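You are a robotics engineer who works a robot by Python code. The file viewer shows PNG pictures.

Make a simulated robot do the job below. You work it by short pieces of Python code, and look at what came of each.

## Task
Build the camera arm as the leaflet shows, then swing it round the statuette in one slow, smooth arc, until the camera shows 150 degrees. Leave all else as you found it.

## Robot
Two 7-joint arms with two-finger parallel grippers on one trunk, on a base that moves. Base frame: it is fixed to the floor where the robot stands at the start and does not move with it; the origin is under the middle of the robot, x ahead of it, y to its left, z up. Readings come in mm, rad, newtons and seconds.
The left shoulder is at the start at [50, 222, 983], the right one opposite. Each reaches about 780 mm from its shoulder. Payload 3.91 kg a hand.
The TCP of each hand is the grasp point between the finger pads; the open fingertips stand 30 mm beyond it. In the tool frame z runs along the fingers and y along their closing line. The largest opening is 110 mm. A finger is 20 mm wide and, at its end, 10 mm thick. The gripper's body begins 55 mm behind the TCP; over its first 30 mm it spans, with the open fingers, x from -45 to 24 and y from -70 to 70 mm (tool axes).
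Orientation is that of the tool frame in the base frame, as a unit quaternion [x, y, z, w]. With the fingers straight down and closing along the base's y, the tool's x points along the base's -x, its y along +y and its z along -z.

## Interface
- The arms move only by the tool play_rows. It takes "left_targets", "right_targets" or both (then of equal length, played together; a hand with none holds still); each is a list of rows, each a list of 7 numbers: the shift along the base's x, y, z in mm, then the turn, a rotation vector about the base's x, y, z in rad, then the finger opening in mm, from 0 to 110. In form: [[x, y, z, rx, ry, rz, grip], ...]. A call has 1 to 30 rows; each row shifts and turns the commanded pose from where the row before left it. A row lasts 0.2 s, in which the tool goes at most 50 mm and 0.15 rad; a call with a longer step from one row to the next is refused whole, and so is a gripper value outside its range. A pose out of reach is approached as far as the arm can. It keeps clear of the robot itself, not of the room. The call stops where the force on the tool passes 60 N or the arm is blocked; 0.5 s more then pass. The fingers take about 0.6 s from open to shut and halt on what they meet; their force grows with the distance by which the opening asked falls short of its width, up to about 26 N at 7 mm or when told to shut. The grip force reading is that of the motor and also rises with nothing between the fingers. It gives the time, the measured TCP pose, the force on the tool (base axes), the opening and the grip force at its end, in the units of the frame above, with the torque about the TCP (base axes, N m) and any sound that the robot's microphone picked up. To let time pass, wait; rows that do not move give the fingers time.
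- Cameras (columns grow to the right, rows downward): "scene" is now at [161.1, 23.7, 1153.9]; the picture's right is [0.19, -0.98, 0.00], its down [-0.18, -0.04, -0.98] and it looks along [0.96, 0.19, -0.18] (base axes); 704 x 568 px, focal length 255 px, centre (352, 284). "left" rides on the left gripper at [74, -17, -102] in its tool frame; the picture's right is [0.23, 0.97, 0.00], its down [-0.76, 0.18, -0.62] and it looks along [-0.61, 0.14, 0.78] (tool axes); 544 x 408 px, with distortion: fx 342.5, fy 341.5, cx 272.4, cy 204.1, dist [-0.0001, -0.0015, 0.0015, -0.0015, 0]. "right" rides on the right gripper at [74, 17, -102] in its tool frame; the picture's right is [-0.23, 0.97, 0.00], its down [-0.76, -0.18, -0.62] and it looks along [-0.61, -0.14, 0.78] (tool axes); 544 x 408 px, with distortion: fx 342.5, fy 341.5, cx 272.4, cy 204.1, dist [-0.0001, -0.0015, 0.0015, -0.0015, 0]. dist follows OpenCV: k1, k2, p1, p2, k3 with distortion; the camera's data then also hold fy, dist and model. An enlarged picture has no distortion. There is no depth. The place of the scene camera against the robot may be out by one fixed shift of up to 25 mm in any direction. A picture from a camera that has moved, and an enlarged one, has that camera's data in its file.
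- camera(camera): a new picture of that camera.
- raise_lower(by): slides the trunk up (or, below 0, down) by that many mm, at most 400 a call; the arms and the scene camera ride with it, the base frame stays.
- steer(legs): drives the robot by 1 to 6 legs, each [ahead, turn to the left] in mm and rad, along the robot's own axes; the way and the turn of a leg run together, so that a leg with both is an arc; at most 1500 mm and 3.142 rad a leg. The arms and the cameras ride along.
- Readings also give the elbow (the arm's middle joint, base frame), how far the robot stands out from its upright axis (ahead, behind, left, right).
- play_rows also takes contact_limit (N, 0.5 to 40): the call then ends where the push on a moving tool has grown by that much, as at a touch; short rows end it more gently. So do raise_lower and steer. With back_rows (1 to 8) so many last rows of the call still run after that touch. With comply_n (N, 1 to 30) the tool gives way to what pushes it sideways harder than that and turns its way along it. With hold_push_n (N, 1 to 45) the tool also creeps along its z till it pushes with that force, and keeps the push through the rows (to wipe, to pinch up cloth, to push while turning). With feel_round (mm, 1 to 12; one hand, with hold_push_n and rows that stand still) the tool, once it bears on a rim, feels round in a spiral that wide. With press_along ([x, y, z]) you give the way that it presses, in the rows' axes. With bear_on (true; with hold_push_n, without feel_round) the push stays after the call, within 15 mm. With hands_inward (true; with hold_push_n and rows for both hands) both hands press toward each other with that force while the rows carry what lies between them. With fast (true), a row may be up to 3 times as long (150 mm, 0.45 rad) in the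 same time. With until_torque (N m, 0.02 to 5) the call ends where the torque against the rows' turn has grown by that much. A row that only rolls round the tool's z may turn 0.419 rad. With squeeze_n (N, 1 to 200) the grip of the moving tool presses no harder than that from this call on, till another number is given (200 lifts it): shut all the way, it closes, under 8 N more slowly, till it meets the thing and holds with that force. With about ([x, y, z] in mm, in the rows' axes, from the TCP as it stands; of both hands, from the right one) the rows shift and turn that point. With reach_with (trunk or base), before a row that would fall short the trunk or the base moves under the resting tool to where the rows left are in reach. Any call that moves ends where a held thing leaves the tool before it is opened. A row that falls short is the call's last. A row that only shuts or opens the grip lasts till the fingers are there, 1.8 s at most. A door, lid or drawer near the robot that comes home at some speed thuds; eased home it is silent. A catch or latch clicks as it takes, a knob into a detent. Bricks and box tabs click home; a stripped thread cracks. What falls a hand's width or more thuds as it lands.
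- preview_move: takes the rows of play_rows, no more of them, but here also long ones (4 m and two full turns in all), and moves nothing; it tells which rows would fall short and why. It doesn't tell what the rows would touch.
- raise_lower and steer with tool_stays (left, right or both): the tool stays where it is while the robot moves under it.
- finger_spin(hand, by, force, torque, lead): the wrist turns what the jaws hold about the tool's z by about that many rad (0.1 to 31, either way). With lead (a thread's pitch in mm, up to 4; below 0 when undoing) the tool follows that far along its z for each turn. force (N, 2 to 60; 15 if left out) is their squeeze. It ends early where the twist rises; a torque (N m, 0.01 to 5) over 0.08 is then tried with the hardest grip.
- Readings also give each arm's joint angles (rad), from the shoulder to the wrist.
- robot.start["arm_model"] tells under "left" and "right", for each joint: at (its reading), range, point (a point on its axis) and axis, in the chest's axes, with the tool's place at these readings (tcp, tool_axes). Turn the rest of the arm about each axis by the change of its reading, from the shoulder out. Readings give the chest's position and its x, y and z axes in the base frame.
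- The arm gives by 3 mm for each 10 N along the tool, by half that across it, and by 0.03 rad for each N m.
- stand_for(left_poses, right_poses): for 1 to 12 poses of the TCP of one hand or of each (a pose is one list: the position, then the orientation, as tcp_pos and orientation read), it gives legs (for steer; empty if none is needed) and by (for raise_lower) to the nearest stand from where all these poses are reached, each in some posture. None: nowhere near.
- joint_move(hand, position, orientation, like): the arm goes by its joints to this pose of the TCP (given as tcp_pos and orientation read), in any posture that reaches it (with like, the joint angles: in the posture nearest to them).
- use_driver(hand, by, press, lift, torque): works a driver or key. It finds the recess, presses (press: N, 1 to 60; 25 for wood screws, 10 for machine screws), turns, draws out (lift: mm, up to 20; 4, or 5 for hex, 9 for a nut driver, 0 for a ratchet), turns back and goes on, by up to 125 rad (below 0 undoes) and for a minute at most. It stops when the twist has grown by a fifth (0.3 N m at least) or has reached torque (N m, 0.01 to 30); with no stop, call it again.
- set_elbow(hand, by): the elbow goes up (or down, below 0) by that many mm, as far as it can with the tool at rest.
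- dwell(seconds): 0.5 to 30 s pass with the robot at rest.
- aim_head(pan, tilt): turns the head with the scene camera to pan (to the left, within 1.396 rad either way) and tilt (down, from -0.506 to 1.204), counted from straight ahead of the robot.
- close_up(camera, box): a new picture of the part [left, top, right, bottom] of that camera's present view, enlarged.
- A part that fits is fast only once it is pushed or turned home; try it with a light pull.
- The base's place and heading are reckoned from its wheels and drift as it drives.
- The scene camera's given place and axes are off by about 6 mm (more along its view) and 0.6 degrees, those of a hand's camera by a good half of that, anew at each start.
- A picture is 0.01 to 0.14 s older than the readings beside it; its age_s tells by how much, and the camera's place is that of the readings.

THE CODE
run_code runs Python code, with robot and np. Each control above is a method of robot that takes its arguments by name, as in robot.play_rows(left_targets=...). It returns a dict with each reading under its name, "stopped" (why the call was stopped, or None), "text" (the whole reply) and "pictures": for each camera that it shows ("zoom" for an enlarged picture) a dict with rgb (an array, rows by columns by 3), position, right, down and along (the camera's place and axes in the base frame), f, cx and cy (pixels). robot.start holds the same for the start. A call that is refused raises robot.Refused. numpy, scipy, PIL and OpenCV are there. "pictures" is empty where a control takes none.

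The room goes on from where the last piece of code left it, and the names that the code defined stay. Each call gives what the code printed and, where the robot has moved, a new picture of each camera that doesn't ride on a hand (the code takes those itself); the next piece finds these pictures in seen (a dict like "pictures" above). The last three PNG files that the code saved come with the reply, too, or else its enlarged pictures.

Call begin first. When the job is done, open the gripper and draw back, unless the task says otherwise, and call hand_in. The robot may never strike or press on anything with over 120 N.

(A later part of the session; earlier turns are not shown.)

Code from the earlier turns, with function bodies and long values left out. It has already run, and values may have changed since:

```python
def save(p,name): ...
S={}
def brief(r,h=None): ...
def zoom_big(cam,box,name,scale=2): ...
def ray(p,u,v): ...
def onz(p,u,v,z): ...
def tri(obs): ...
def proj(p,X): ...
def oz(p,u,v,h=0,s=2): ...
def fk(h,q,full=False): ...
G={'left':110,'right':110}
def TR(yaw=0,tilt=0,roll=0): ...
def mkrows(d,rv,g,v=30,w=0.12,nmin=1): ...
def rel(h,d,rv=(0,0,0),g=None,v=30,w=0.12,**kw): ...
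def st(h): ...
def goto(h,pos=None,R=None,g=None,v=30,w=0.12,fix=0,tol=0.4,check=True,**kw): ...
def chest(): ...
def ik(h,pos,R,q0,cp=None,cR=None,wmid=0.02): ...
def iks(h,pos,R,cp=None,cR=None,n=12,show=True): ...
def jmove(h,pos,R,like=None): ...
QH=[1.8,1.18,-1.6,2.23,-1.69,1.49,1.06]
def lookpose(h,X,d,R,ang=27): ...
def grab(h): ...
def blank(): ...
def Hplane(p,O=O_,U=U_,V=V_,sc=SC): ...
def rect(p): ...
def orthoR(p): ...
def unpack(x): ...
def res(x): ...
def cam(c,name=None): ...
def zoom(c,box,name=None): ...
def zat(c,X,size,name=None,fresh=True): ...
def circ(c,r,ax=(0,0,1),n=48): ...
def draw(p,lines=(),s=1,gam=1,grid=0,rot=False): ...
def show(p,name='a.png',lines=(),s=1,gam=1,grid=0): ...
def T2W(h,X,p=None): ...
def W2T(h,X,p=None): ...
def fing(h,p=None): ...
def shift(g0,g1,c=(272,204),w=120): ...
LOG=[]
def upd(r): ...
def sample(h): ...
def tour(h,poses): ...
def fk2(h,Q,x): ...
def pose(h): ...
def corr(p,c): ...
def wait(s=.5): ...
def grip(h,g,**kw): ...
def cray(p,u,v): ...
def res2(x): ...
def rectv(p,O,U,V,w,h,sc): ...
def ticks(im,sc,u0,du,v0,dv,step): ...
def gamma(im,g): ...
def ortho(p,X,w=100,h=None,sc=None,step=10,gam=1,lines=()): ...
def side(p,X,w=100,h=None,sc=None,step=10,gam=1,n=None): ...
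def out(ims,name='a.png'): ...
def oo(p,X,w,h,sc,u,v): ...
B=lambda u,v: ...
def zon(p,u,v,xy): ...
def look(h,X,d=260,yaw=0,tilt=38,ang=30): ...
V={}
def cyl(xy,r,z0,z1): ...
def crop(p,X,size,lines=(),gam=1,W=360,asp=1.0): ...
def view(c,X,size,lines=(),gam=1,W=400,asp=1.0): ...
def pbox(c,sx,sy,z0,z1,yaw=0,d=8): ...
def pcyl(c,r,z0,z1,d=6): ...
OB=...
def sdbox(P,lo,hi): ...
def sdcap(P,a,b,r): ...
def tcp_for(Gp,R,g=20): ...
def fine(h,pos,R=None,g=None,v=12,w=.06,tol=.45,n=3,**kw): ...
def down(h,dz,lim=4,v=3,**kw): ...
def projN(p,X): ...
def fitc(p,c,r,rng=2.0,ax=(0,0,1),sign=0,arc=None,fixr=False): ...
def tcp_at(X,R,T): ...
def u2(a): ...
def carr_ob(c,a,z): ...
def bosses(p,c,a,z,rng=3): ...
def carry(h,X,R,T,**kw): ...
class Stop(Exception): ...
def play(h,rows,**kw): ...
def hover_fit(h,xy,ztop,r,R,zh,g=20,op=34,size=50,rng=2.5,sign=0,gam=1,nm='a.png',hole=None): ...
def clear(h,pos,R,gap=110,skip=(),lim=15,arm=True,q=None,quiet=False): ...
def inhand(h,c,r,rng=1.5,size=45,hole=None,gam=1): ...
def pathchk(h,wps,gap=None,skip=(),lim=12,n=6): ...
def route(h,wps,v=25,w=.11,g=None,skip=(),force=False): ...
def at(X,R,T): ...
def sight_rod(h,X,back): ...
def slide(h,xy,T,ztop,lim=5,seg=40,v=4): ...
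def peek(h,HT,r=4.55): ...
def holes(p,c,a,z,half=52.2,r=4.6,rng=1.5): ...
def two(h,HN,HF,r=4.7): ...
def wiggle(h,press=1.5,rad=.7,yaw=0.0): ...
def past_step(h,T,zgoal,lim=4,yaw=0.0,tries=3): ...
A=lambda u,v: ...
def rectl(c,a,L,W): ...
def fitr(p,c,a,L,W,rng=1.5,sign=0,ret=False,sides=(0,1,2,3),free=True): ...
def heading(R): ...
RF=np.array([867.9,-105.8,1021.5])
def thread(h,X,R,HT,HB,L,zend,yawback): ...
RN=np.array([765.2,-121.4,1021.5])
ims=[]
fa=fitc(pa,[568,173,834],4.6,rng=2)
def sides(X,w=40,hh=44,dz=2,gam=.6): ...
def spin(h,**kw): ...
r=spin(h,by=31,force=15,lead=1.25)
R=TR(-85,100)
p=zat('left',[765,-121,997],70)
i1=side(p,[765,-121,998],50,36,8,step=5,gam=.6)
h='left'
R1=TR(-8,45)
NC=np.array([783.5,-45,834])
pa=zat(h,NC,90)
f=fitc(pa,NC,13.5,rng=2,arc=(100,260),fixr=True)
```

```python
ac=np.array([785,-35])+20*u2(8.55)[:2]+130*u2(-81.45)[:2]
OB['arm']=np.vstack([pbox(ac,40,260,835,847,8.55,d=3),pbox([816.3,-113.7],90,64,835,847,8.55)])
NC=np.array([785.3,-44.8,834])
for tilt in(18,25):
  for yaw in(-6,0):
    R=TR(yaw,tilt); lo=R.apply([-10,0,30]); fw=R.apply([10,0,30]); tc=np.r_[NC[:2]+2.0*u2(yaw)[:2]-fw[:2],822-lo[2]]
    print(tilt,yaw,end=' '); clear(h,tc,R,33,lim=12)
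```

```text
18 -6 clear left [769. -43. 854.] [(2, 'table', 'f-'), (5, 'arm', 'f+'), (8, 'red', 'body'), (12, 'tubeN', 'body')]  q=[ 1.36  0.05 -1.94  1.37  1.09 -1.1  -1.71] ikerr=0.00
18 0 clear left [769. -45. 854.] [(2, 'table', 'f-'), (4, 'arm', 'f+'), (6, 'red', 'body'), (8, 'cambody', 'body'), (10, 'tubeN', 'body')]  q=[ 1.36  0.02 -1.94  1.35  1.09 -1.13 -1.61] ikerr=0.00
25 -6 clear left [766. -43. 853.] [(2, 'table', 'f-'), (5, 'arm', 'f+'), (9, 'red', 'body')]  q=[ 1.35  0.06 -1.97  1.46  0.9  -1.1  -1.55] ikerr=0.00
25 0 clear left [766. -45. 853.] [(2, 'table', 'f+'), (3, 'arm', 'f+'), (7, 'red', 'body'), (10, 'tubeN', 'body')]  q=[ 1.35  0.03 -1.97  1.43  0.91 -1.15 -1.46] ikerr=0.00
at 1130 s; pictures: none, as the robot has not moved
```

```python
R1=TR(-1,22); lo=R1.apply([-10,0,30]); fw=R1.apply([10,0,30]); tc=np.r_[NC[:2]+2.0*u2(-1)[:2]-fw[:2],823-lo[2]]
route(h,[(tc+[-25,3,45],R1)],g=35,v=12); print(fine(h,tc+[-16,0,0],R1,v=5,n=3,contact_limit=3))
p=zat(h,NC,70); f=fitc(p,NC,13.5,rng=2,arc=(100,260),fixr=True); print(f,W2T(h,f[0],p)); i1=crop(p,NC,60,[circ(f[0],f[1])],gam=.7)[0]
tc[1]+=f[0][1]-NC[1]
print(fine(h,tc,R1,v=2,n=2,contact_limit=2.5)); grip(h,0,squeeze_n=10); wait(); st(h)
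p=zat(h,NC,70); i2=crop(p,NC,60,gam=.7)[0]
if S['left_finger_gap']>20:
    r=rel(h,[-20,2,0],v=2,contact_limit=4); st(h)
    if not r['stopped']: rel(h,[-25,3,0.5],v=4)
p=zat(h,T2W(h,[10,0,25]),70); out([i1,i2,crop(p,T2W(h,[10,0,25]),60,gam=.7)[0]])
```

```text
(array([-0.72,  0.17,  0.63]), array([ 0.13, -0.17, -0.25]))
(array([785.98, -44.42, 834.  ]), 13.5, 0.7777777777777778) [24.92 -0.93 31.49]
(array([-0.99, -0.21, -0.03]), array([ 0.13, -0.14,  0.29]))
left: p=[767.11 -43.23 854.07] F=[-0.5, 0.3, 1.0] T=[-0.02, 0.06, 0.02] gap=25.9 gf=10.8 t=1140.2
left: p=[747.25 -40.82 854.01] F=[-0.1, -0.2, 0.3] T=[0.0, -0.01, 0.02] gap=25.5 gf=8.1 t=1142.9
at 1145 s; pictures: scene, a.png
```

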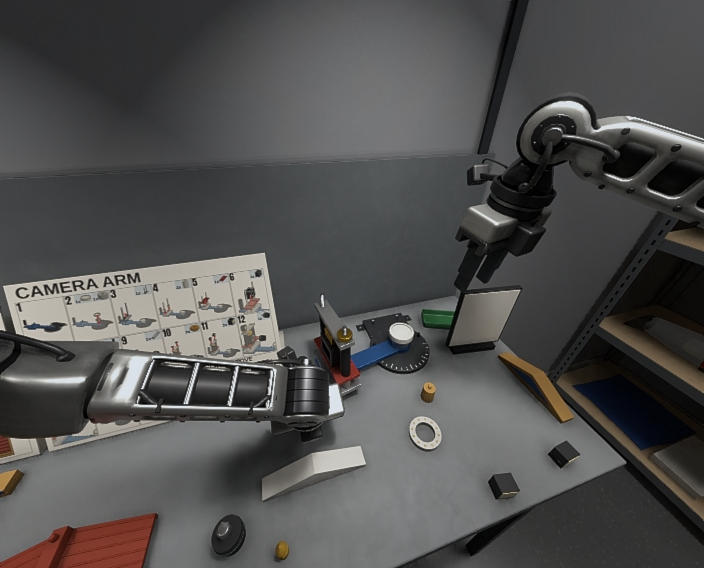

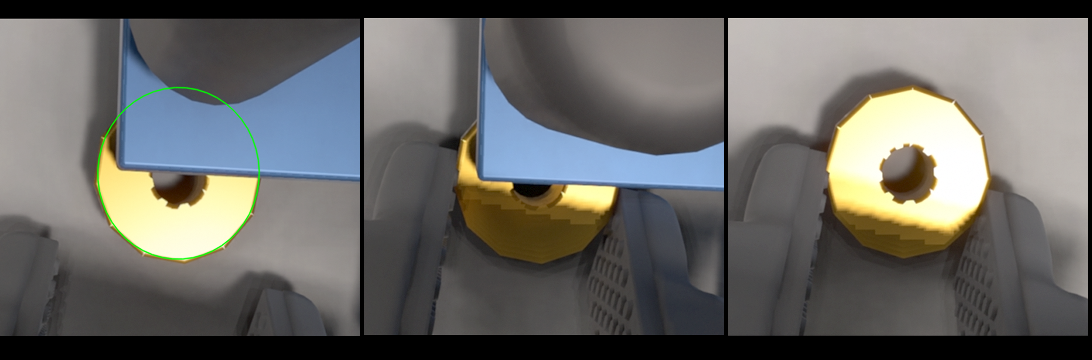

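```python
rel(h,[-22,30,0],v=4); rel(h,[0,0,-.7]); c=T2W(h,[10,0,25]); grip(h,42); rel(h,[-5,0,25],v=6); rel(h,[-10,20,90])
route(h,[(np.array([760,200,1060]),TR(-50,50)),(np.array([790,260,1110]),TR(-70,70))],g=110); print(S['left_joint angles'])
h='right'; R=TR(20,25); c=np.array([718.5,-9,834])
route(h,[(np.array([690,-150,1100]),TR(15,15)),(np.array([700,-20,1060]),R),(lookpose(h,c,220,R,27),R)],g=44); wait()
pa=zat(h,c,70); fa=fitc(pa,c,13.3,rng=5); fh=fitc(pa,fa[0],4.6,rng=1); print(fa,fh)
out([ortho(pa,fa[0],40,40,9,step=5,lines=[circ(fa[0],fa[1]),circ(fh[0],fh[1])])])
```

```text
path {} left hand would fall short: row 1, 2 (row 1: joint 3, 7 at its end (1 is at the shoulder); short by 12.0 mm and 0.052 rad; another posture of the arm reaches the last pose; with reach_with the robot looks for a place from which the rows are in reach)
Traceback (most recent call last):
  File "code121", line 3, in <module>
    route(h,[(np.array([760,200,1060]),TR(-50,50)),(np.array([790,260,1110]),TR(-70,70))],g=110); print(S['left_joint angles'])
    ~~~~~^^^^^^^^^^^^^^^^^^^^^^^^^^^^^^^^^^^^^^^^^^^^^^^^^^^^^^^^^^^^^^^^^^^^^^^^^^^^^^^^^^^^^^^
  File "code69", line 15, in route
    if not pathchk(h,wps,skip=skip,gap=max(S[h+'_finger_gap'],G[h])) and not force: raise RuntimeError('path refused')
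                                                                                    ^^^^^^^^^^^^^^^^^^^^^^^^^^^^^^^^^^
RuntimeError: path refused
at 1151 s; pictures: scene
```

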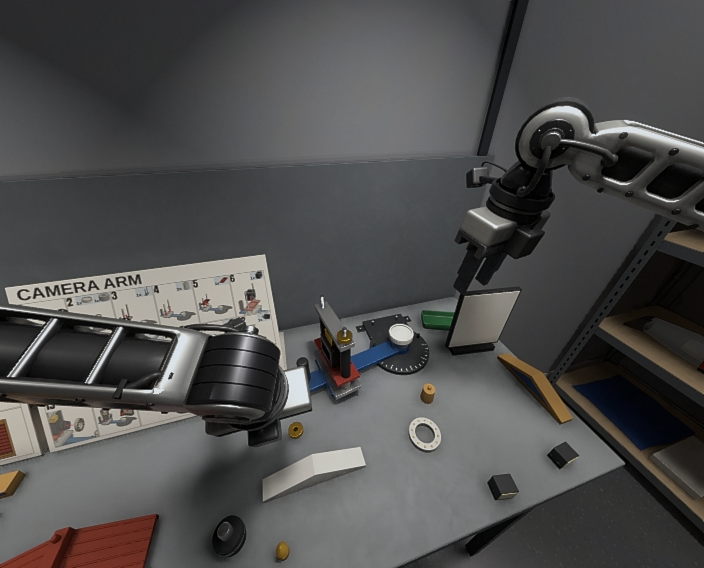

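```python
route('left',[(np.array([720,150,1060]),TR(0,22)),(np.array([700,380,1150]),TR(10,22))]); print(S['left_joint angles'])
jmove('left',[700,400,1160],TR(0,25),QH)
h='right'; R=TR(20,25); c=np.array([718.5,-9,834])
route(h,[(np.array([690,-150,1100]),TR(15,15)),(np.array([700,-20,1060]),R),(lookpose(h,c,220,R,27),R)],g=44); wait()
pa=zat(h,c,70); fa=fitc(pa,c,13.3,rng=5); fh=fitc(pa,fa[0],4.6,rng=1); print(fa,fh)
out([ortho(pa,fa[0],40,40,9,step=5,lines=[circ(fa[0],fa[1]),circ(fh[0],fh[1])])])
```

```text
goto err left [ 4.21 -1.25  1.68] [-0.02 -0.11  0.26]
[2.082, 1.487, -1.724, 2.1, 1.518, -1.587, -2.374]
left [701.2, 399.8, 1160.9] [1.92, 1.552, -1.524, 2.049, -1.592, 1.532, 0.496] [377.2, 519.6, 1232.1]
  goto err right [0.4  2.35 2.62] [-0.04  0.21  0.1 ]
(array([717.85, -10.11, 834.  ]), np.float64(13.566456481248048), 0.5333333333333333) (array([717.86,  -9.93, 834.  ]), np.float64(4.339071266300525), 0.9083333333333333)
at 1166 s; pictures: scene, a.png
```

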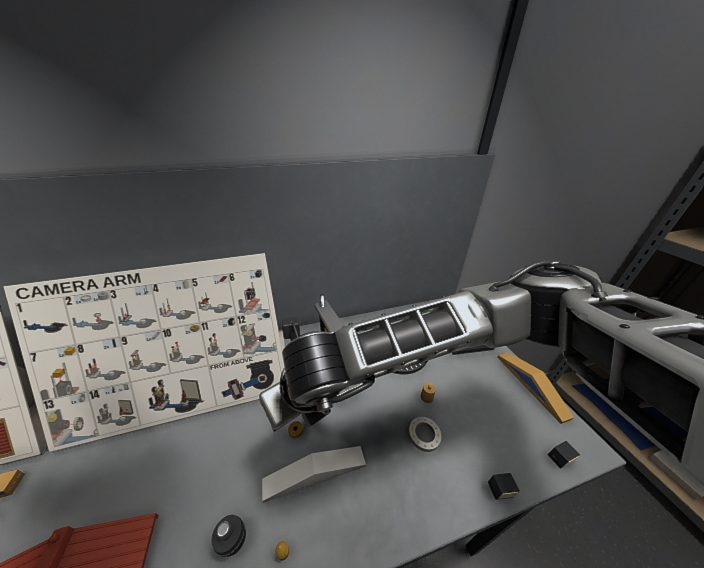

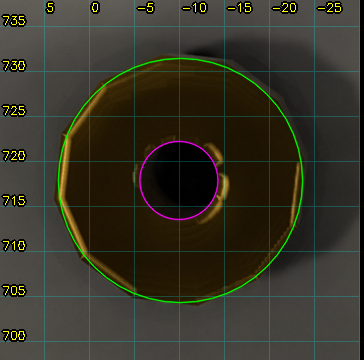

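```python
c=np.array([717.85,-10.0,834]); R1=TR(54.4,0); clear(h,[*c[:2],853.5],R1,40)
route(h,[(np.array([*c[:2],910]),R1)],g=40); print(fine(h,[*c[:2],868],R1,v=6,n=2)); print(fine(h,[*c[:2],853.5],R1,v=3,n=4,tol=.35,contact_limit=3))
grip(h,0,squeeze_n=15); wait(); st(h); zg=pose(h)[0][2]
p=zat(h,c,50); f=fitc(p,c,4.65,rng=1.2); print(f,W2T(h,f[0],p),W2T(h,c))
NB=np.array([(W2T(h,f[0],p)[0]+W2T(h,c)[0])/2,0,zg-820])
rel(h,[0,0,20],v=6); R2=TR(8.5,0)
route(h,[at([718,-5,1050],TR(45,0),NB),at([800,-60,1060],TR(20,0),NB),at(RF+[0,0,25],R2,NB)],v=25)
R=TR(-80,92); route('left',[(np.array([790,260,1110]),TR(-60,60)),(lookpose('left',[840,-110,1022],340,R,20),R)],g=110); print(pose('left')[0])
print(fine(h,tcp_at(RF+[0,0,4],R2,NB),R2,v=6,n=4,tol=.35)); wait()
out(sides(RF))
```

```text
clear right [718. -10. 854.] [(4, 'table', 'f+')]  q=[ 1.28  0.24 -1.78  1.5  -1.85  1.28  0.38] ikerr=0.00
(array([-0.02, -0.61, -0.73]), array([0.29, 0.02, 0.28]))
(array([ 0.23,  0.21, -0.35]), array([-0.17,  0.15,  0.2 ]))
right: p=[717.3  -10.37 853.39] F=[-0.1, -0.6, -0.2] T=[0.02, 0.0, -0.01] gap=26.1 gf=15.0 t=1176.4
(array([717.39, -10.47, 834.  ]), np.float64(4.398799068891157), 0.9833333333333333) [-0.27 -0.06 19.55] [ 0.56  0.24 19.4 ]
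[ 834.45  107.91 1054.21]
(array([-0.07,  0.29, -0.81]), array([ 0.16,  0.37, -0.44]))
at 1191 s; pictures: scene, a.png
```

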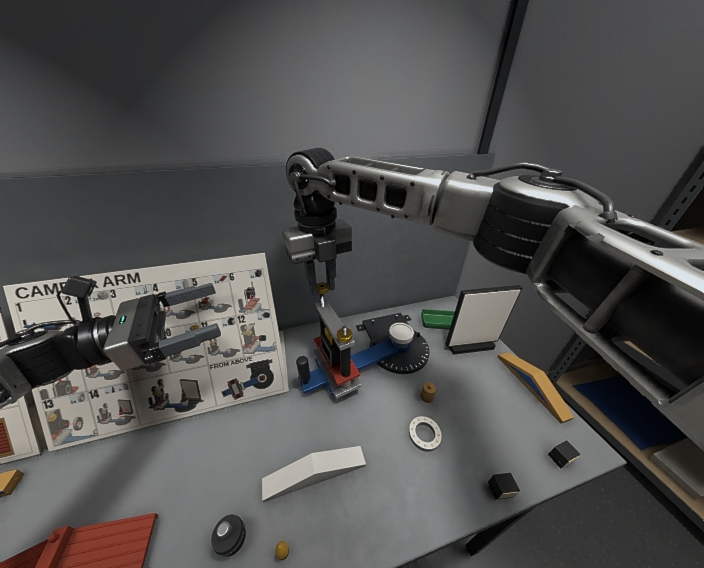

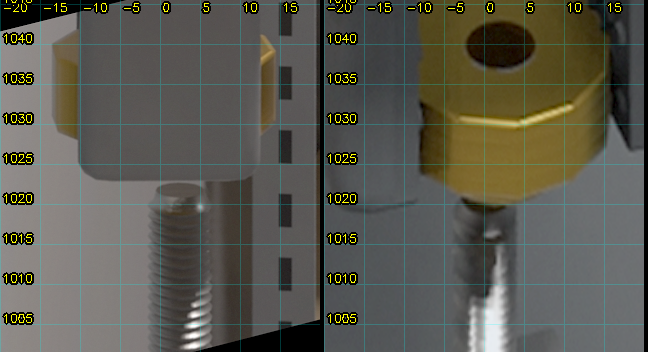

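```python
rel(h,[-2.2,2.3,0]); wait(); i=sides(RF); print(T2W(h,NB))
p=zat('left',RN,60); q=zat('scene',RN,60)
out(i+[side(p,RN+[0,0,-5],40,44,8,step=5,gam=.6),side(q,RN+[0,0,-5],40,44,8,step=5,gam=.6)])
```

```text
[ 865.77 -102.89 1025.79]
at 1192 s; pictures: scene, a.png
```

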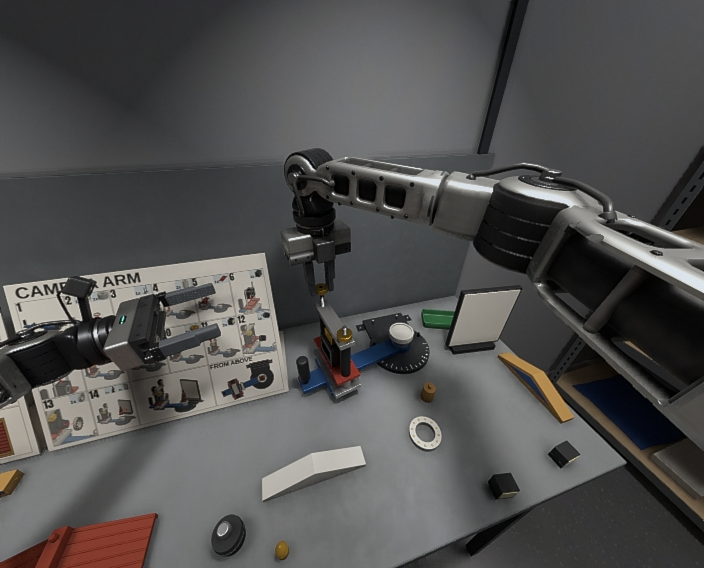

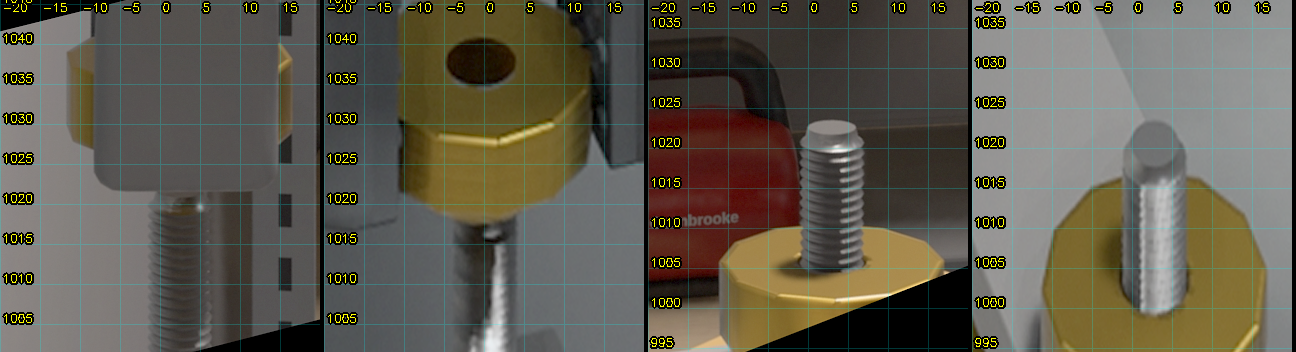

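```python
rel(h,[0,-.4,0]); r=down(h,14,lim=4,v=.8)
if not r['stopped']: r=down(h,20,lim=4,v=.8)
wait(); st(h); print(T2W(h,NB))
if T2W(h,NB)[2]<1000:
    r=spin(h,by=31,force=15,lead=1.25)
out(sides(np.r_[865.5,-103.5,1000],dz=0))
```

```text
went down 15.2 of 14.0 [0.2, 0.6, 0.3] [0.04, 0.0, 0.01]
STOP right stopped in row 22 (right hand): the force on the tool changed by as much as was asked; the commanded pose now lies on the row's line, as far along as 
  went down 13.7 of 20.0 [0.7, 0.9, 0.7] [0.01, 0.01, -0.01]
right: p=[ 866.72 -105.21 1030.75] F=[1.6, 2.7, -0.3] T=[0.01, -0.03, -0.01] gap=25.5 gf=12.8 t=1202.1
[ 867.09 -105.23  997.36]
None ['fingers rolled: 20.769', 'strokes: 8']
right: p=[ 868.55 -105.88 1026.96] F=[0.2, 0.7, 0.0] T=[0.01, 0.0, 0.02] gap=40.5 gf=0.0 t=1267.1
at 1267 s; pictures: scene, a.png
```

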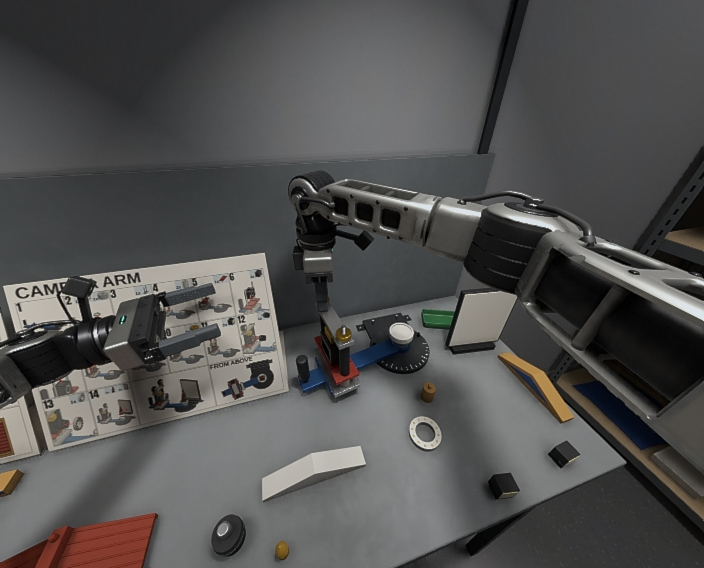

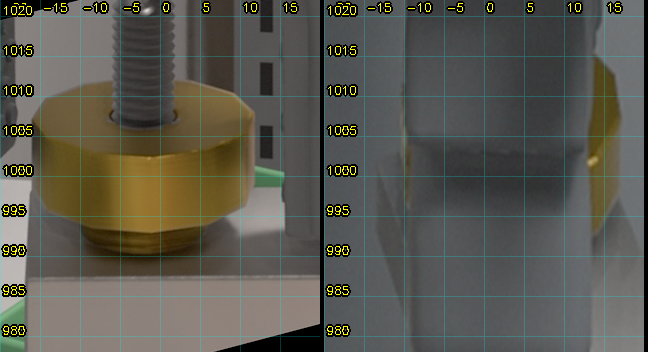

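```python
print(S['right_joint angles'],heading(pose(h)[1]))
r=spin(h,by=12,force=15,lead=1.25); print(S['right_joint angles'],heading(pose(h)[1]))
out(sides(np.r_[867,-104.5,1000],dz=0))
```

```text
[1.51, 0.276, -1.45, 1.019, -1.669, 1.641, 2.519] 257.98699949304387
it turns too hard, or the strokes slip, at about 0.23 N m ['fingers rolled: 5.515', 'strokes: 5', 'stopped: it turns too hard, or the strokes slip, at about 0.23 N m']
right: p=[ 868.16 -105.94 1025.34] F=[0.3, -0.2, 0.8] T=[-0.03, 0.03, -0.01] gap=40.4 gf=0.1 t=1306.6
[1.527, 0.278, -1.492, 1.019, -1.634, 1.618, 0.26] 27.38853994532267
at 1307 s; pictures: scene, a.png
```

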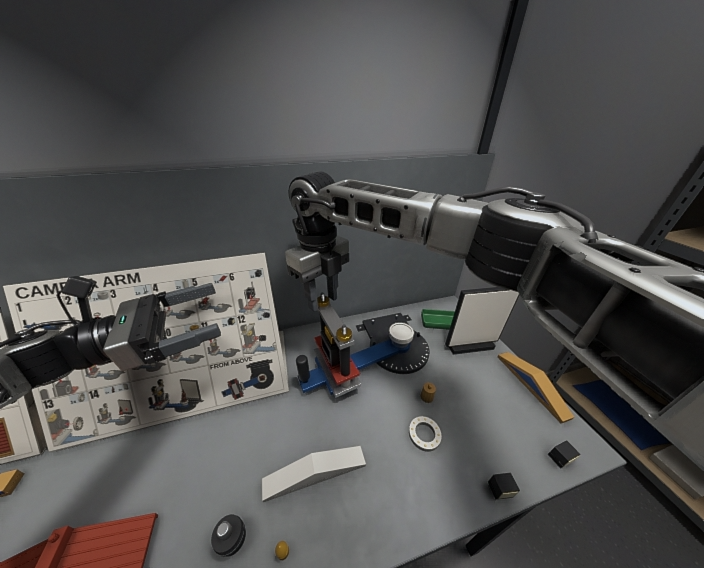

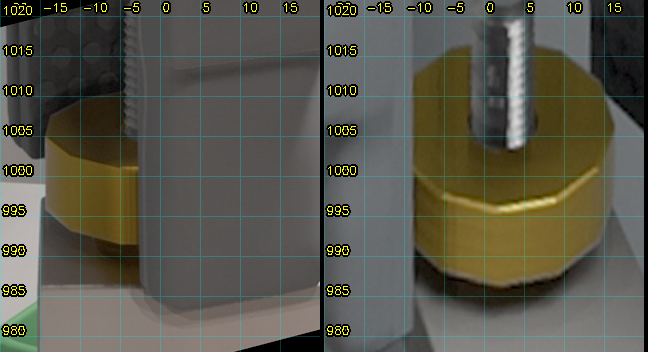

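```python
G[h]=40; rel(h,[0,0,20],v=6); rel(h,[0,0,60]); OB['nutF']=pcyl(RF,14,991,1006)
R=TR(-10,8); route(h,[(np.array([720,-280,1090]),TR(0,5)),(np.array([590,-335,985]),R)],g=70); wait(); print(S['right_joint angles'])
pa=zat(h,[531,-313,840],80); 
R=TR(10,15); route(h,[(np.array([565,-445,985]),R)]); wait(); print(S['right_joint angles']); pb=zat(h,[535,-448,840],80)
print(pa['position'],pb['position'])
out([ortho(pa,[531,-313,850],60,60,6,gam=.5),ortho(pb,[535,-448,850],60,60,6,gam=.5),ortho(V['mid'],[531,-313,850],60,60,6,gam=.5)])
```

```text
[1.288, 1.644, -1.506, 2.428, -1.843, 1.339, 0.998]
  goto err right [-2.   -0.45 -2.21] [-0.17  0.02 -0.01]
[1.344, 2.026, -1.611, 2.253, -1.667, 1.058, 0.068]
[ 643.53 -361.85 1088.79] [ 612.95 -452.7  1099.13]
at 1316 s; pictures: scene, a.png
```

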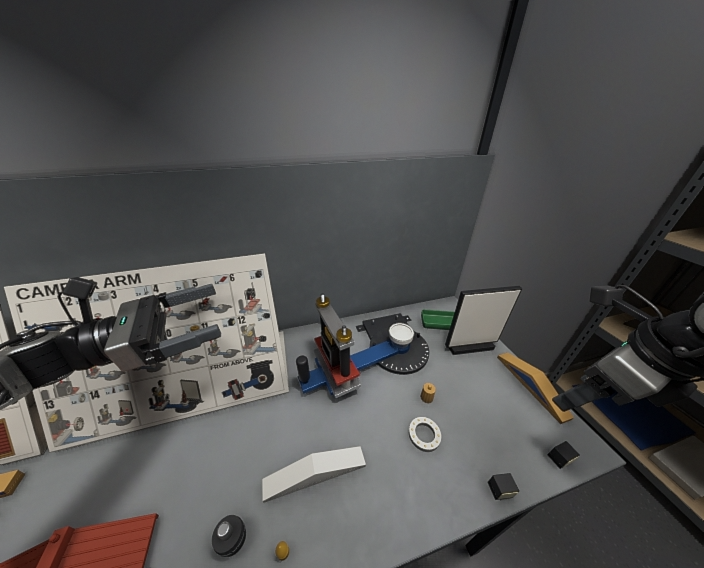

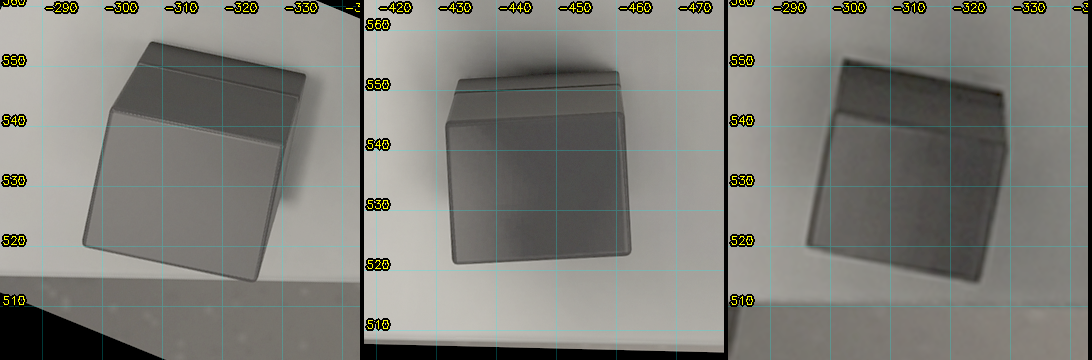

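```python
L1=fitr(pa,[528.3,-313.7,850.3],-12,23.5,29.5,rng=1.2); L1b=fitr(V['mid'],[528.3,-313.3,850.3],-12,23.5,29.5,rng=1.2); L2=fitr(pb,[533.7,-446.9,850.3],3,23.5,29.5,rng=1.2)
def picklamp(Lr):
    c=Lr[0]; R1=TR(Lr[1],0); route(h,[(np.array([*c[:2],960])+[15,0,0],R1),(np.array([*c[:2],905]),R1)],g=46); print(S['right_joint angles'])
    print(fine(h,[*c[:2],890],R1,v=6,n=2)); p=zat(h,c,60); Lr=fitr(p,c,Lr[1],23.5,29.5,rng=1.5); c2=(Lr[0]+c)/2
    print(fine(h,[*c2[:2],859],R1,v=4,n=3,tol=.35,contact_limit=3)); grip(h,0,squeeze_n=20); wait(); st(h)
    p=zat(h,c,60); Lr=fitr(p,c2,Lr[1],23.5,29.5,rng=1.5,sides=(0,2)); T=W2T(h,Lr[0],p); print(T,W2T(h,c2)); T[0]=(T[0]+W2T(h,c2)[0])/2; T[1]=0
    im=crop(p,c,55,[rectl(*Lr)],gam=.5,W=300)[0]; rel(h,[5,0,25],v=6); return T,im
LT,i1=picklamp(L1); del OB['lamp1']; LB=LT+[0,0,30.3]; R2=TR(98.5,0)
route(h,[at([640,-290,980],TR(20,0),LB),at([770,-230,1070],TR(70,0),LB),at([830,-150,1170],R2,LB)],v=25); wait()
R=TR(-85,115); pos=lookpose('left',[830,-150,1170],330,R,14); print(pos); route('left',[(pos,R)]); wait()
X=T2W(h,LB); p=zat('left',X,70); print(p['position']); out([i1,crop(p,X,50,[circ(X,4.5),rectl(X,98.5,23.5,29.5)],gam=.45)[0]])
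```

```text
rect [ 528.58 -313.6   850.3 ] -11.71 23.51 x 29.96  inl 0.95
  rect [ 528.17 -312.55  850.3 ] -10.33 22.85 x 30.17  inl 0.84
  rect [ 533.81 -446.99  850.3 ] 3.05 23.95 x 29.91  inl 1.02
[1.089, 1.585, -1.712, 2.456, -2.072, 1.189, 1.178]
(array([-0.78,  0.56,  0.14]), array([-0.01, -0.13,  0.23]))
  rect [ 529.69 -314.05  850.3 ] -11.89 23.89 x 29.72  inl 1.02
(array([-0.13,  1.5 ,  0.07]), array([-0.03, -0.17,  0.22]))
right: p=[ 529.27 -315.33  858.98] F=[0.0, 0.5, 0.1] T=[0.01, 0.04, 0.0] gap=29.3 gf=17.9 t=1325.6
  rect [ 570.31 -121.19  850.3 ] -12.24 23.08 x 29.50  inl 0.75
[  -0.07 -198.79    8.8 ] [-0.41 -1.44  8.68]
[ 841.47   48.85 1083.68]
[ 845.67  176.39 1105.66]
at 1335 s; pictures: scene, a.png
```

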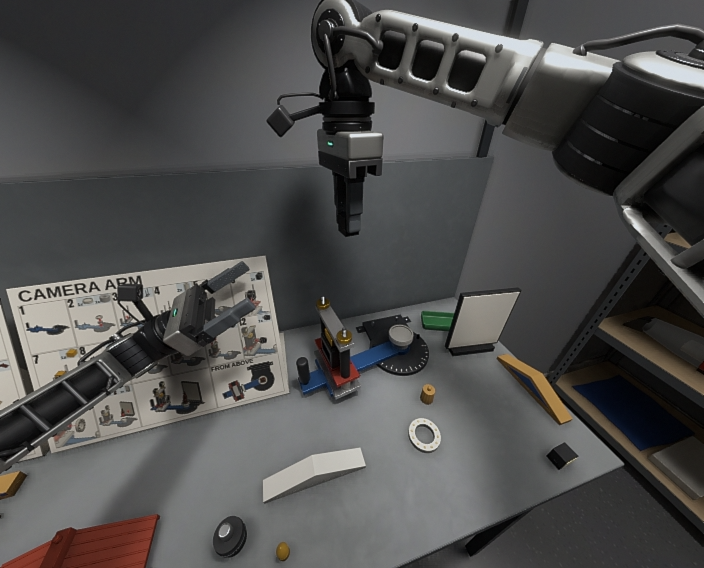

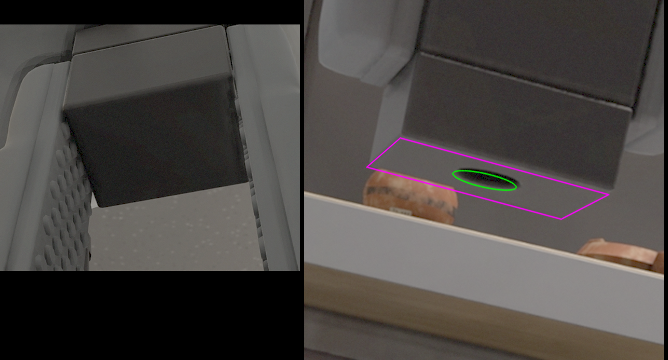

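```python
R=TR(-80,92); route('left',[(lookpose('left',[830,-110,1022],340,R,20),R)]); 
route(h,[at(RF+[0,0,30]-25*u2(98.5),R2,LB)]); fine(h,tcp_at(RF+[0,0,8]-25*u2(98.5),R2,LB),R2,n=1)
X,i1=sight_rod(h,np.array([867.3,-105,1021.5]),0); RF=X.copy()
print(fine(h,tcp_at(RF+[0,0,5],R2,LB),R2,v=6,n=4,tol=.35)); wait(); print(T2W(h,LB)); out([i1]+sides(RF,w=56,hh=60,dz=8,gam=.5))
```

```text
rod (array([ 868.19, -105.56, 1021.5 ]), np.float64(2.9520351496584984), 1.0)
(array([-0.37, -1.07,  0.02]), array([0.  , 0.07, 0.03]))
[ 868.58 -104.88 1026.1 ]
at 1342 s; pictures: scene, a.png
```

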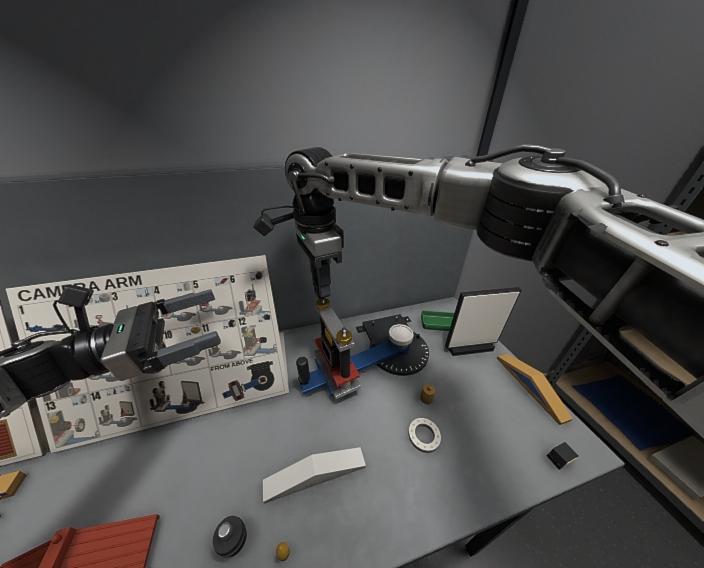

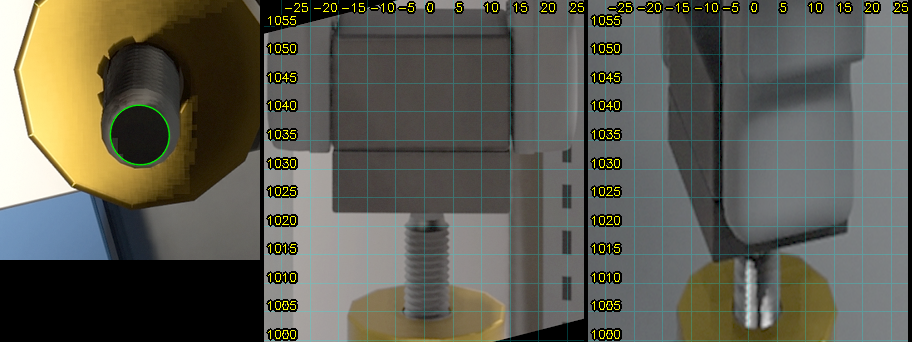

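```python
rel(h,[-.9,0,0]); r=down(h,24,lim=5,v=.8); wait(); st(h); print(T2W(h,LB)); out(sides(RF,w=56,hh=60,dz=-5,gam=.5))
```

```text
>> heard: snap
STOP right stopped in row 23 (right hand): the force on the tool changed by as much as was asked; the commanded pose now lies on the row's line, as far along as 
  went down 15.3 of 24.0 [1.0, -0.3, 0.4] [-0.03, -0.01, 0.02]
right: p=[ 867.25 -104.32 1051.29] F=[0.4, 1.3, -0.4] T=[-0.03, 0.01, -0.01] gap=29.3 gf=18.2 t=1348.5
[ 867.31 -104.56 1012.19]
at 1348 s; pictures: scene, a.png
```

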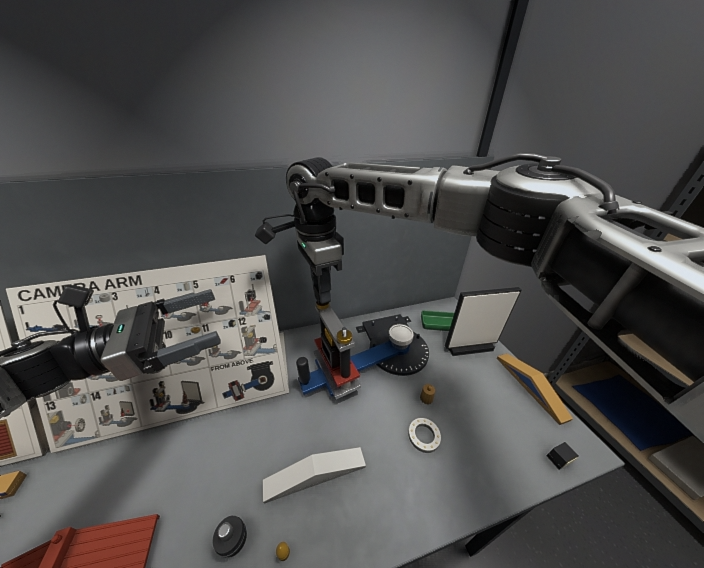

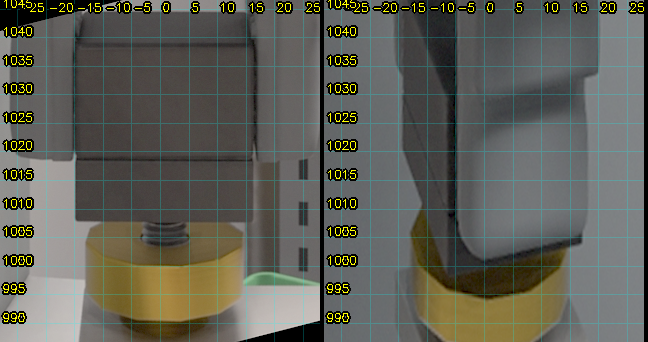

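```python
grip(h,44); rel(h,[0,0,25],v=6); rel(h,[0,0,40]); OB['lampF']=pbox(RF,30,24,1012,1043,8.5)
route(h,[(np.array([760,-260,1110]),TR(60,0)),(np.array([620,-400,1020]),TR(10,0))],g=46)
LT,i1=picklamp(L2); del OB['lamp2']; LB=LT+[0,0,30.3]; R2=TR(98.5,0)
route(h,[at([620,-400,960],TR(15,0),LB),at([700,-260,1070],TR(70,0),LB),at(RN+[0,0,30]-25*u2(98.5),R2,LB)],v=25)
fine(h,tcp_at(RN+[0,0,8]-25*u2(98.5),R2,LB),R2,n=1)
X,i2=sight_rod(h,np.array([764.7,-121.5,1021.5]),0); RN=X.copy()
print(fine(h,tcp_at(RN+[0,0,5],R2,LB),R2,v=6,n=4,tol=.35)); wait(); print(T2W(h,LB)); out([i2]+sides(RN,w=56,hh=60,dz=8,gam=.5))
```

```text
[1.503, 1.881, -1.991, 2.152, -1.834, 1.157, 0.269]
(array([ 0.56,  0.16, -0.39]), array([-0.01,  0.13,  0.07]))
  rect [ 534.25 -447.6   850.3 ] 3.07 23.98 x 29.91  inl 1.02
(array([ 0.12, -0.1 , -0.64]), array([-0.01,  0.07,  0.03]))
right: p=[ 533.9  -447.19  859.64] F=[1.3, -0.7, -0.2] T=[-0.01, 0.02, -0.02] gap=29.3 gf=17.9 t=1365.2
  rect [ 534.03 -445.26  850.3 ] 2.99 22.93 x 29.50  inl 0.68
[-0.07 -1.84  9.31] [0.11 0.11 9.34]
STOP right stopped in row 6 (right hand): the held thing left the tool; the commanded pose is now the measured one
Traceback (most recent call last):
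  File "code131", line 5, in <module>
    route(h,[at([620,-400,960],TR(15,0),LB),at([700,-260,1070],TR(70,0),LB),at(RN+[0,0,30]-25*u2(98.5),R2,LB)],v=25)
    ~~~~~^^^^^^^^^^^^^^^^^^^^^^^^^^^^^^^^^^^^^^^^^^^^^^^^^^^^^^^^^^^^^^^^^^^^^^^^^^^^^^^^^^^^^^^^^^^^^^^^^^^^^^^^^^^
  File "code69", line 16, in route
    for p1,R in wps: goto(h,p1,R,v=v,w=w,check=False)
                     ~~~~^^^^^^^^^^^^^^^^^^^^^^^^^^^^
  File "code13", line 11, in goto
    r=play(h,mkrows(d,rv,G[h],v,w),**kw)
  File "code54", line 13, in play
    if 'as much as was asked' not in r['stopped']: raise Stop(r['stopped'])
                                                   ^^^^^^^^^^^^^^^^^^^^^^^^
Stop: stopped in row 6 (right hand): the held thing left the tool; the commanded pose is now the measured one
at 1368 s; pictures: scene, 1740_zoom.png, 1747_zoom.png
```

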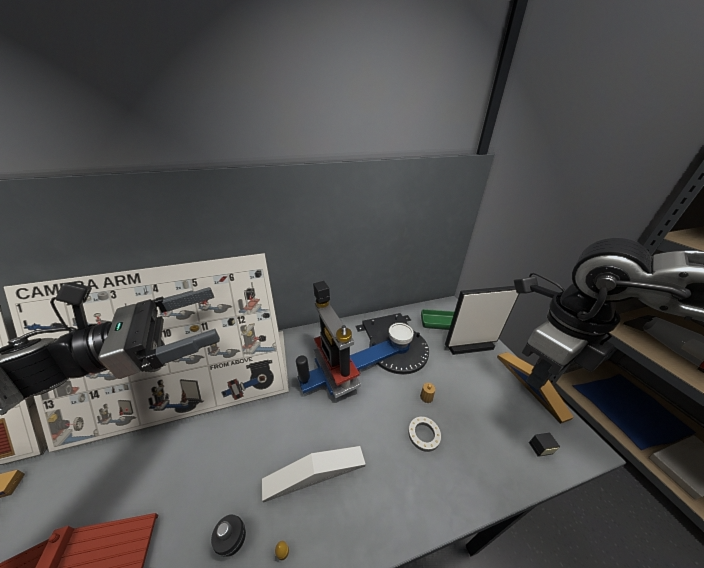

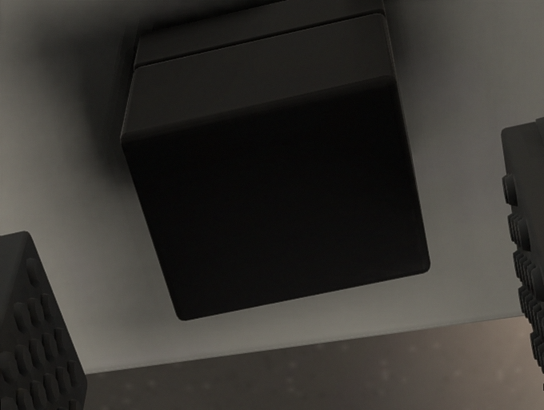

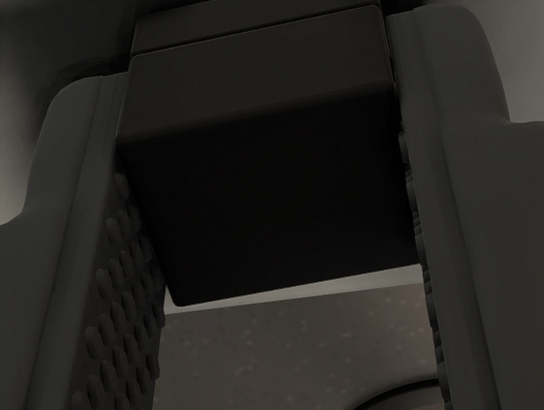

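```python
for l in LOG[-5:]: print({k.replace('right_',''):v for k,v in l.items() if (k.startswith('right') and 'orient' not in k and 'elbow' not in k) or k in('stopped','clock') or 'heard' in k})
print(G)
grip(h,60); R=TR(10,12); route(h,[(np.array([580,-430,985]),R)]); wait()
pb=zat(h,[555,-435,840],110); sb=zat('scene',[555,-435,835],90)
out([ortho(pb,[555,-435,850.3],80,80,5,gam=.5),draw(sb,gam=.5)])
```

```text
{'stopped': None, 'clock': 1363.6, 'tcp_pos': [534.0, -447.0, 860.4], 'wrist_force': [-0.6, -0.3, 0.1], 'mean force': [0.02, 0.27, -0.09], 'torque': [-0.01, -0.03, 0.01], 'finger_gap': 46.8, 'grip_force': 0.1, 'joint angles': [1.433, 1.777, -2.103, 2.063, -1.901, 0.977, 0.328], "right joints allow a turn about the tool's z of": [2.793, -3.316]}
{'stopped': None, 'clock': 1364.7, 'tcp_pos': [534.0, -447.0, 860.4], 'wrist_force': [0.8, 0.2, -0.1], 'mean force': [0.25, -0.02, -0.12], 'torque': [0.0, 0.02, -0.02], 'finger_gap': 29.3, 'grip_force': 18.2, 'joint angles': [1.433, 1.777, -2.103, 2.063, -1.901, 0.977, 0.328], "right joints allow a turn about the tool's z of": [2.793, -3.316]}
{'stopped': None, 'clock': 1365.2, 'tcp_pos': [534.0, -447.0, 860.4], 'wrist_force': [1.3, -0.7, -0.2], 'mean force': [0.29, -0.02, -0.18], 'torque': [-0.01, 0.02, -0.02], 'finger_gap': 29.3, 'grip_force': 17.9, 'joint angles': [1.433, 1.777, -2.103, 2.063, -1.901, 0.977, 0.328]}
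{'stopped': None, 'clock': 1366.7, 'tcp_pos': [539.2, -449.1, 885.7], 'wrist_force': [0.0, 0.0, -0.2], 'torque': [0.05, 0.01, -0.01], 'finger_gap': 29.3, 'grip_force': 18.4, 'joint angles': [1.484, 1.826, -2.042, 2.101, -1.855, 1.086, 0.288], "right joints allow a turn about the tool's z of": [2.793, -3.316]}
{'stopped': 'stopped in row 6 (right hand): the held thing left the tool; the commanded pose is now the measured one', 'clock': 1368.4, 'tcp_pos': [608.5, -406.1, 983.2], 'wrist_force': [0.7, 0.5, 0.1], 'torque': [-0.02, 0.01, 0.01], 'finger_gap': 0.6, 'grip_force': 0.1, 'joint angles': [1.581, 1.655, -1.747, 2.135, -1.667, 1.436, 0.251], "right joints allow a turn about the tool's z of": [2.618, -3.142]}
{'left': 110, 'right': 0}
at 1371 s; pictures: scene, a.png
```

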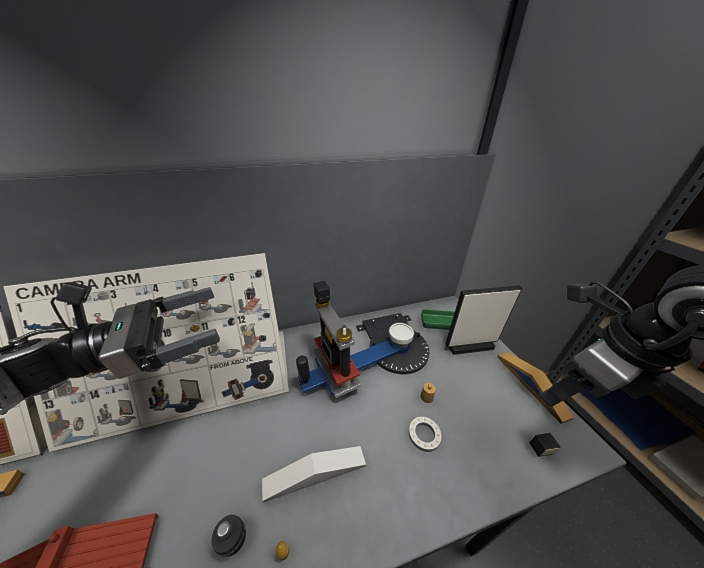

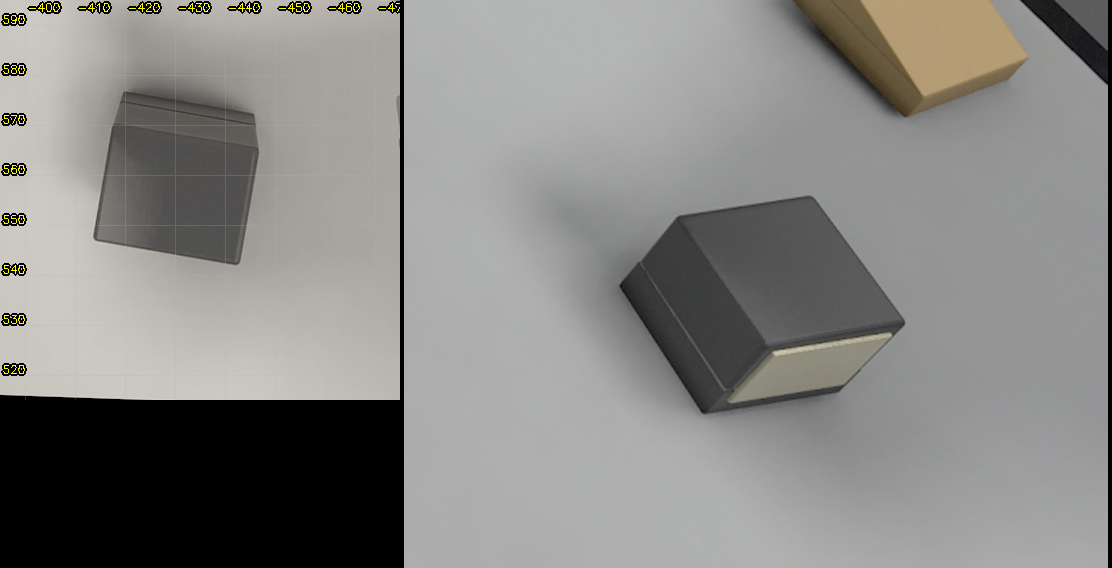

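```python
L2=fitr(pb,[556.3,-430.3,850.3],-9.5,23.8,29.9,rng=1.5)
c=L2[0]; R1=TR(L2[1],0); route(h,[(np.array([*c[:2],905]),R1)],g=46)
print(fine(h,[*c[:2],890],R1,v=6,n=2)); p=zat(h,c,60); Lr=fitr(p,c,L2[1],23.8,29.9,rng=1.5); c2=(Lr[0]+c)/2
print(fine(h,[*c2[:2],856],R1,v=4,n=3,tol=.35,contact_limit=3)); grip(h,0,squeeze_n=200); wait(); st(h)
def lampT(c2,a):
    p=zat(h,c2,60); Lr=fitr(p,c2,a,23.8,29.9,rng=1.2,sides=(0,2)); T=W2T(h,Lr[0],p); T[1]=0; return T,crop(p,c2,55,gam=.5,W=260)[0]
LT,i1=lampT(c2,Lr[1]); print(LT,W2T(h,c2)); LT[0]=(LT[0]+W2T(h,c2)[0])/2; LB=LT+[0,0,30.3]
ims=[i1]
for d in([10,10,12],[25,25,20],[10,20,35]):
    rel(h,d,v=6); wait(); T,i=lampT(T2W(h,LT),Lr[1]); print(T); ims.append(i)
out(ims)
```

```text
rect [ 556.27 -430.15  850.3 ] -9.74 23.84 x 29.78  inl 1.02
(array([-0.7 , -1.05,  0.44]), array([-0.09,  0.34,  0.24]))
  rect [ 556.41 -429.92  850.3 ] -9.71 23.94 x 29.88  inl 1.02
(array([ 0.39, -0.69, -0.31]), array([-0.13,  0.34,  0.27]))
right: p=[ 555.98 -429.34  856.26] F=[0.1, -0.5, 0.0] T=[0.0, -0.03, 0.02] gap=29.0 gf=25.7 t=1379.3
Traceback (most recent call last):
  File "code133", line 8, in <module>
    LT,i1=lampT(c2,Lr[1]); print(LT,W2T(h,c2)); LT[0]=(LT[0]+W2T(h,c2)[0])/2; LB=LT+[0,0,30.3]
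          ~~~~~^^^^^^^^^^
  File "code133", line 7, in lampT
    p=zat(h,c2,60); Lr=fitr(p,c2,a,23.8,29.9,rng=1.2,sides=(0,2)); T=W2T(h,Lr[0],p); T[1]=0; return T,crop(p,c2,55,gam=.5,W=260)[0]
                       ~~~~^^^^^^^^^^^^^^^^^^^^^^^^^^^^^^^^^^^^^^
  File "code94", line 20, in fitr
    sol=least_squares(f,np.zeros(5),loss='soft_l1',f_scale=.15); x=least_squares(f,sol.x,loss='cauchy',f_scale=.12).x
  File "code94", line 19, in <lambda>
    E=np.array(E); f=lambda x:np.r_[E[:,0]*x[0]+E[:,1]*x[1]-E[:,2]*x[2]/50+np.where(E[:,3]==0,x[3],x[4])/2-E[:,4],x[3:]*(.05 if free else 30)]
                                    ~^^^^^
IndexError: too many indices for array: array is 1-dimensional, but 2 were indexed
at 1379 s; pictures: scene, 1766_zoom.png, 1773_zoom.png
```

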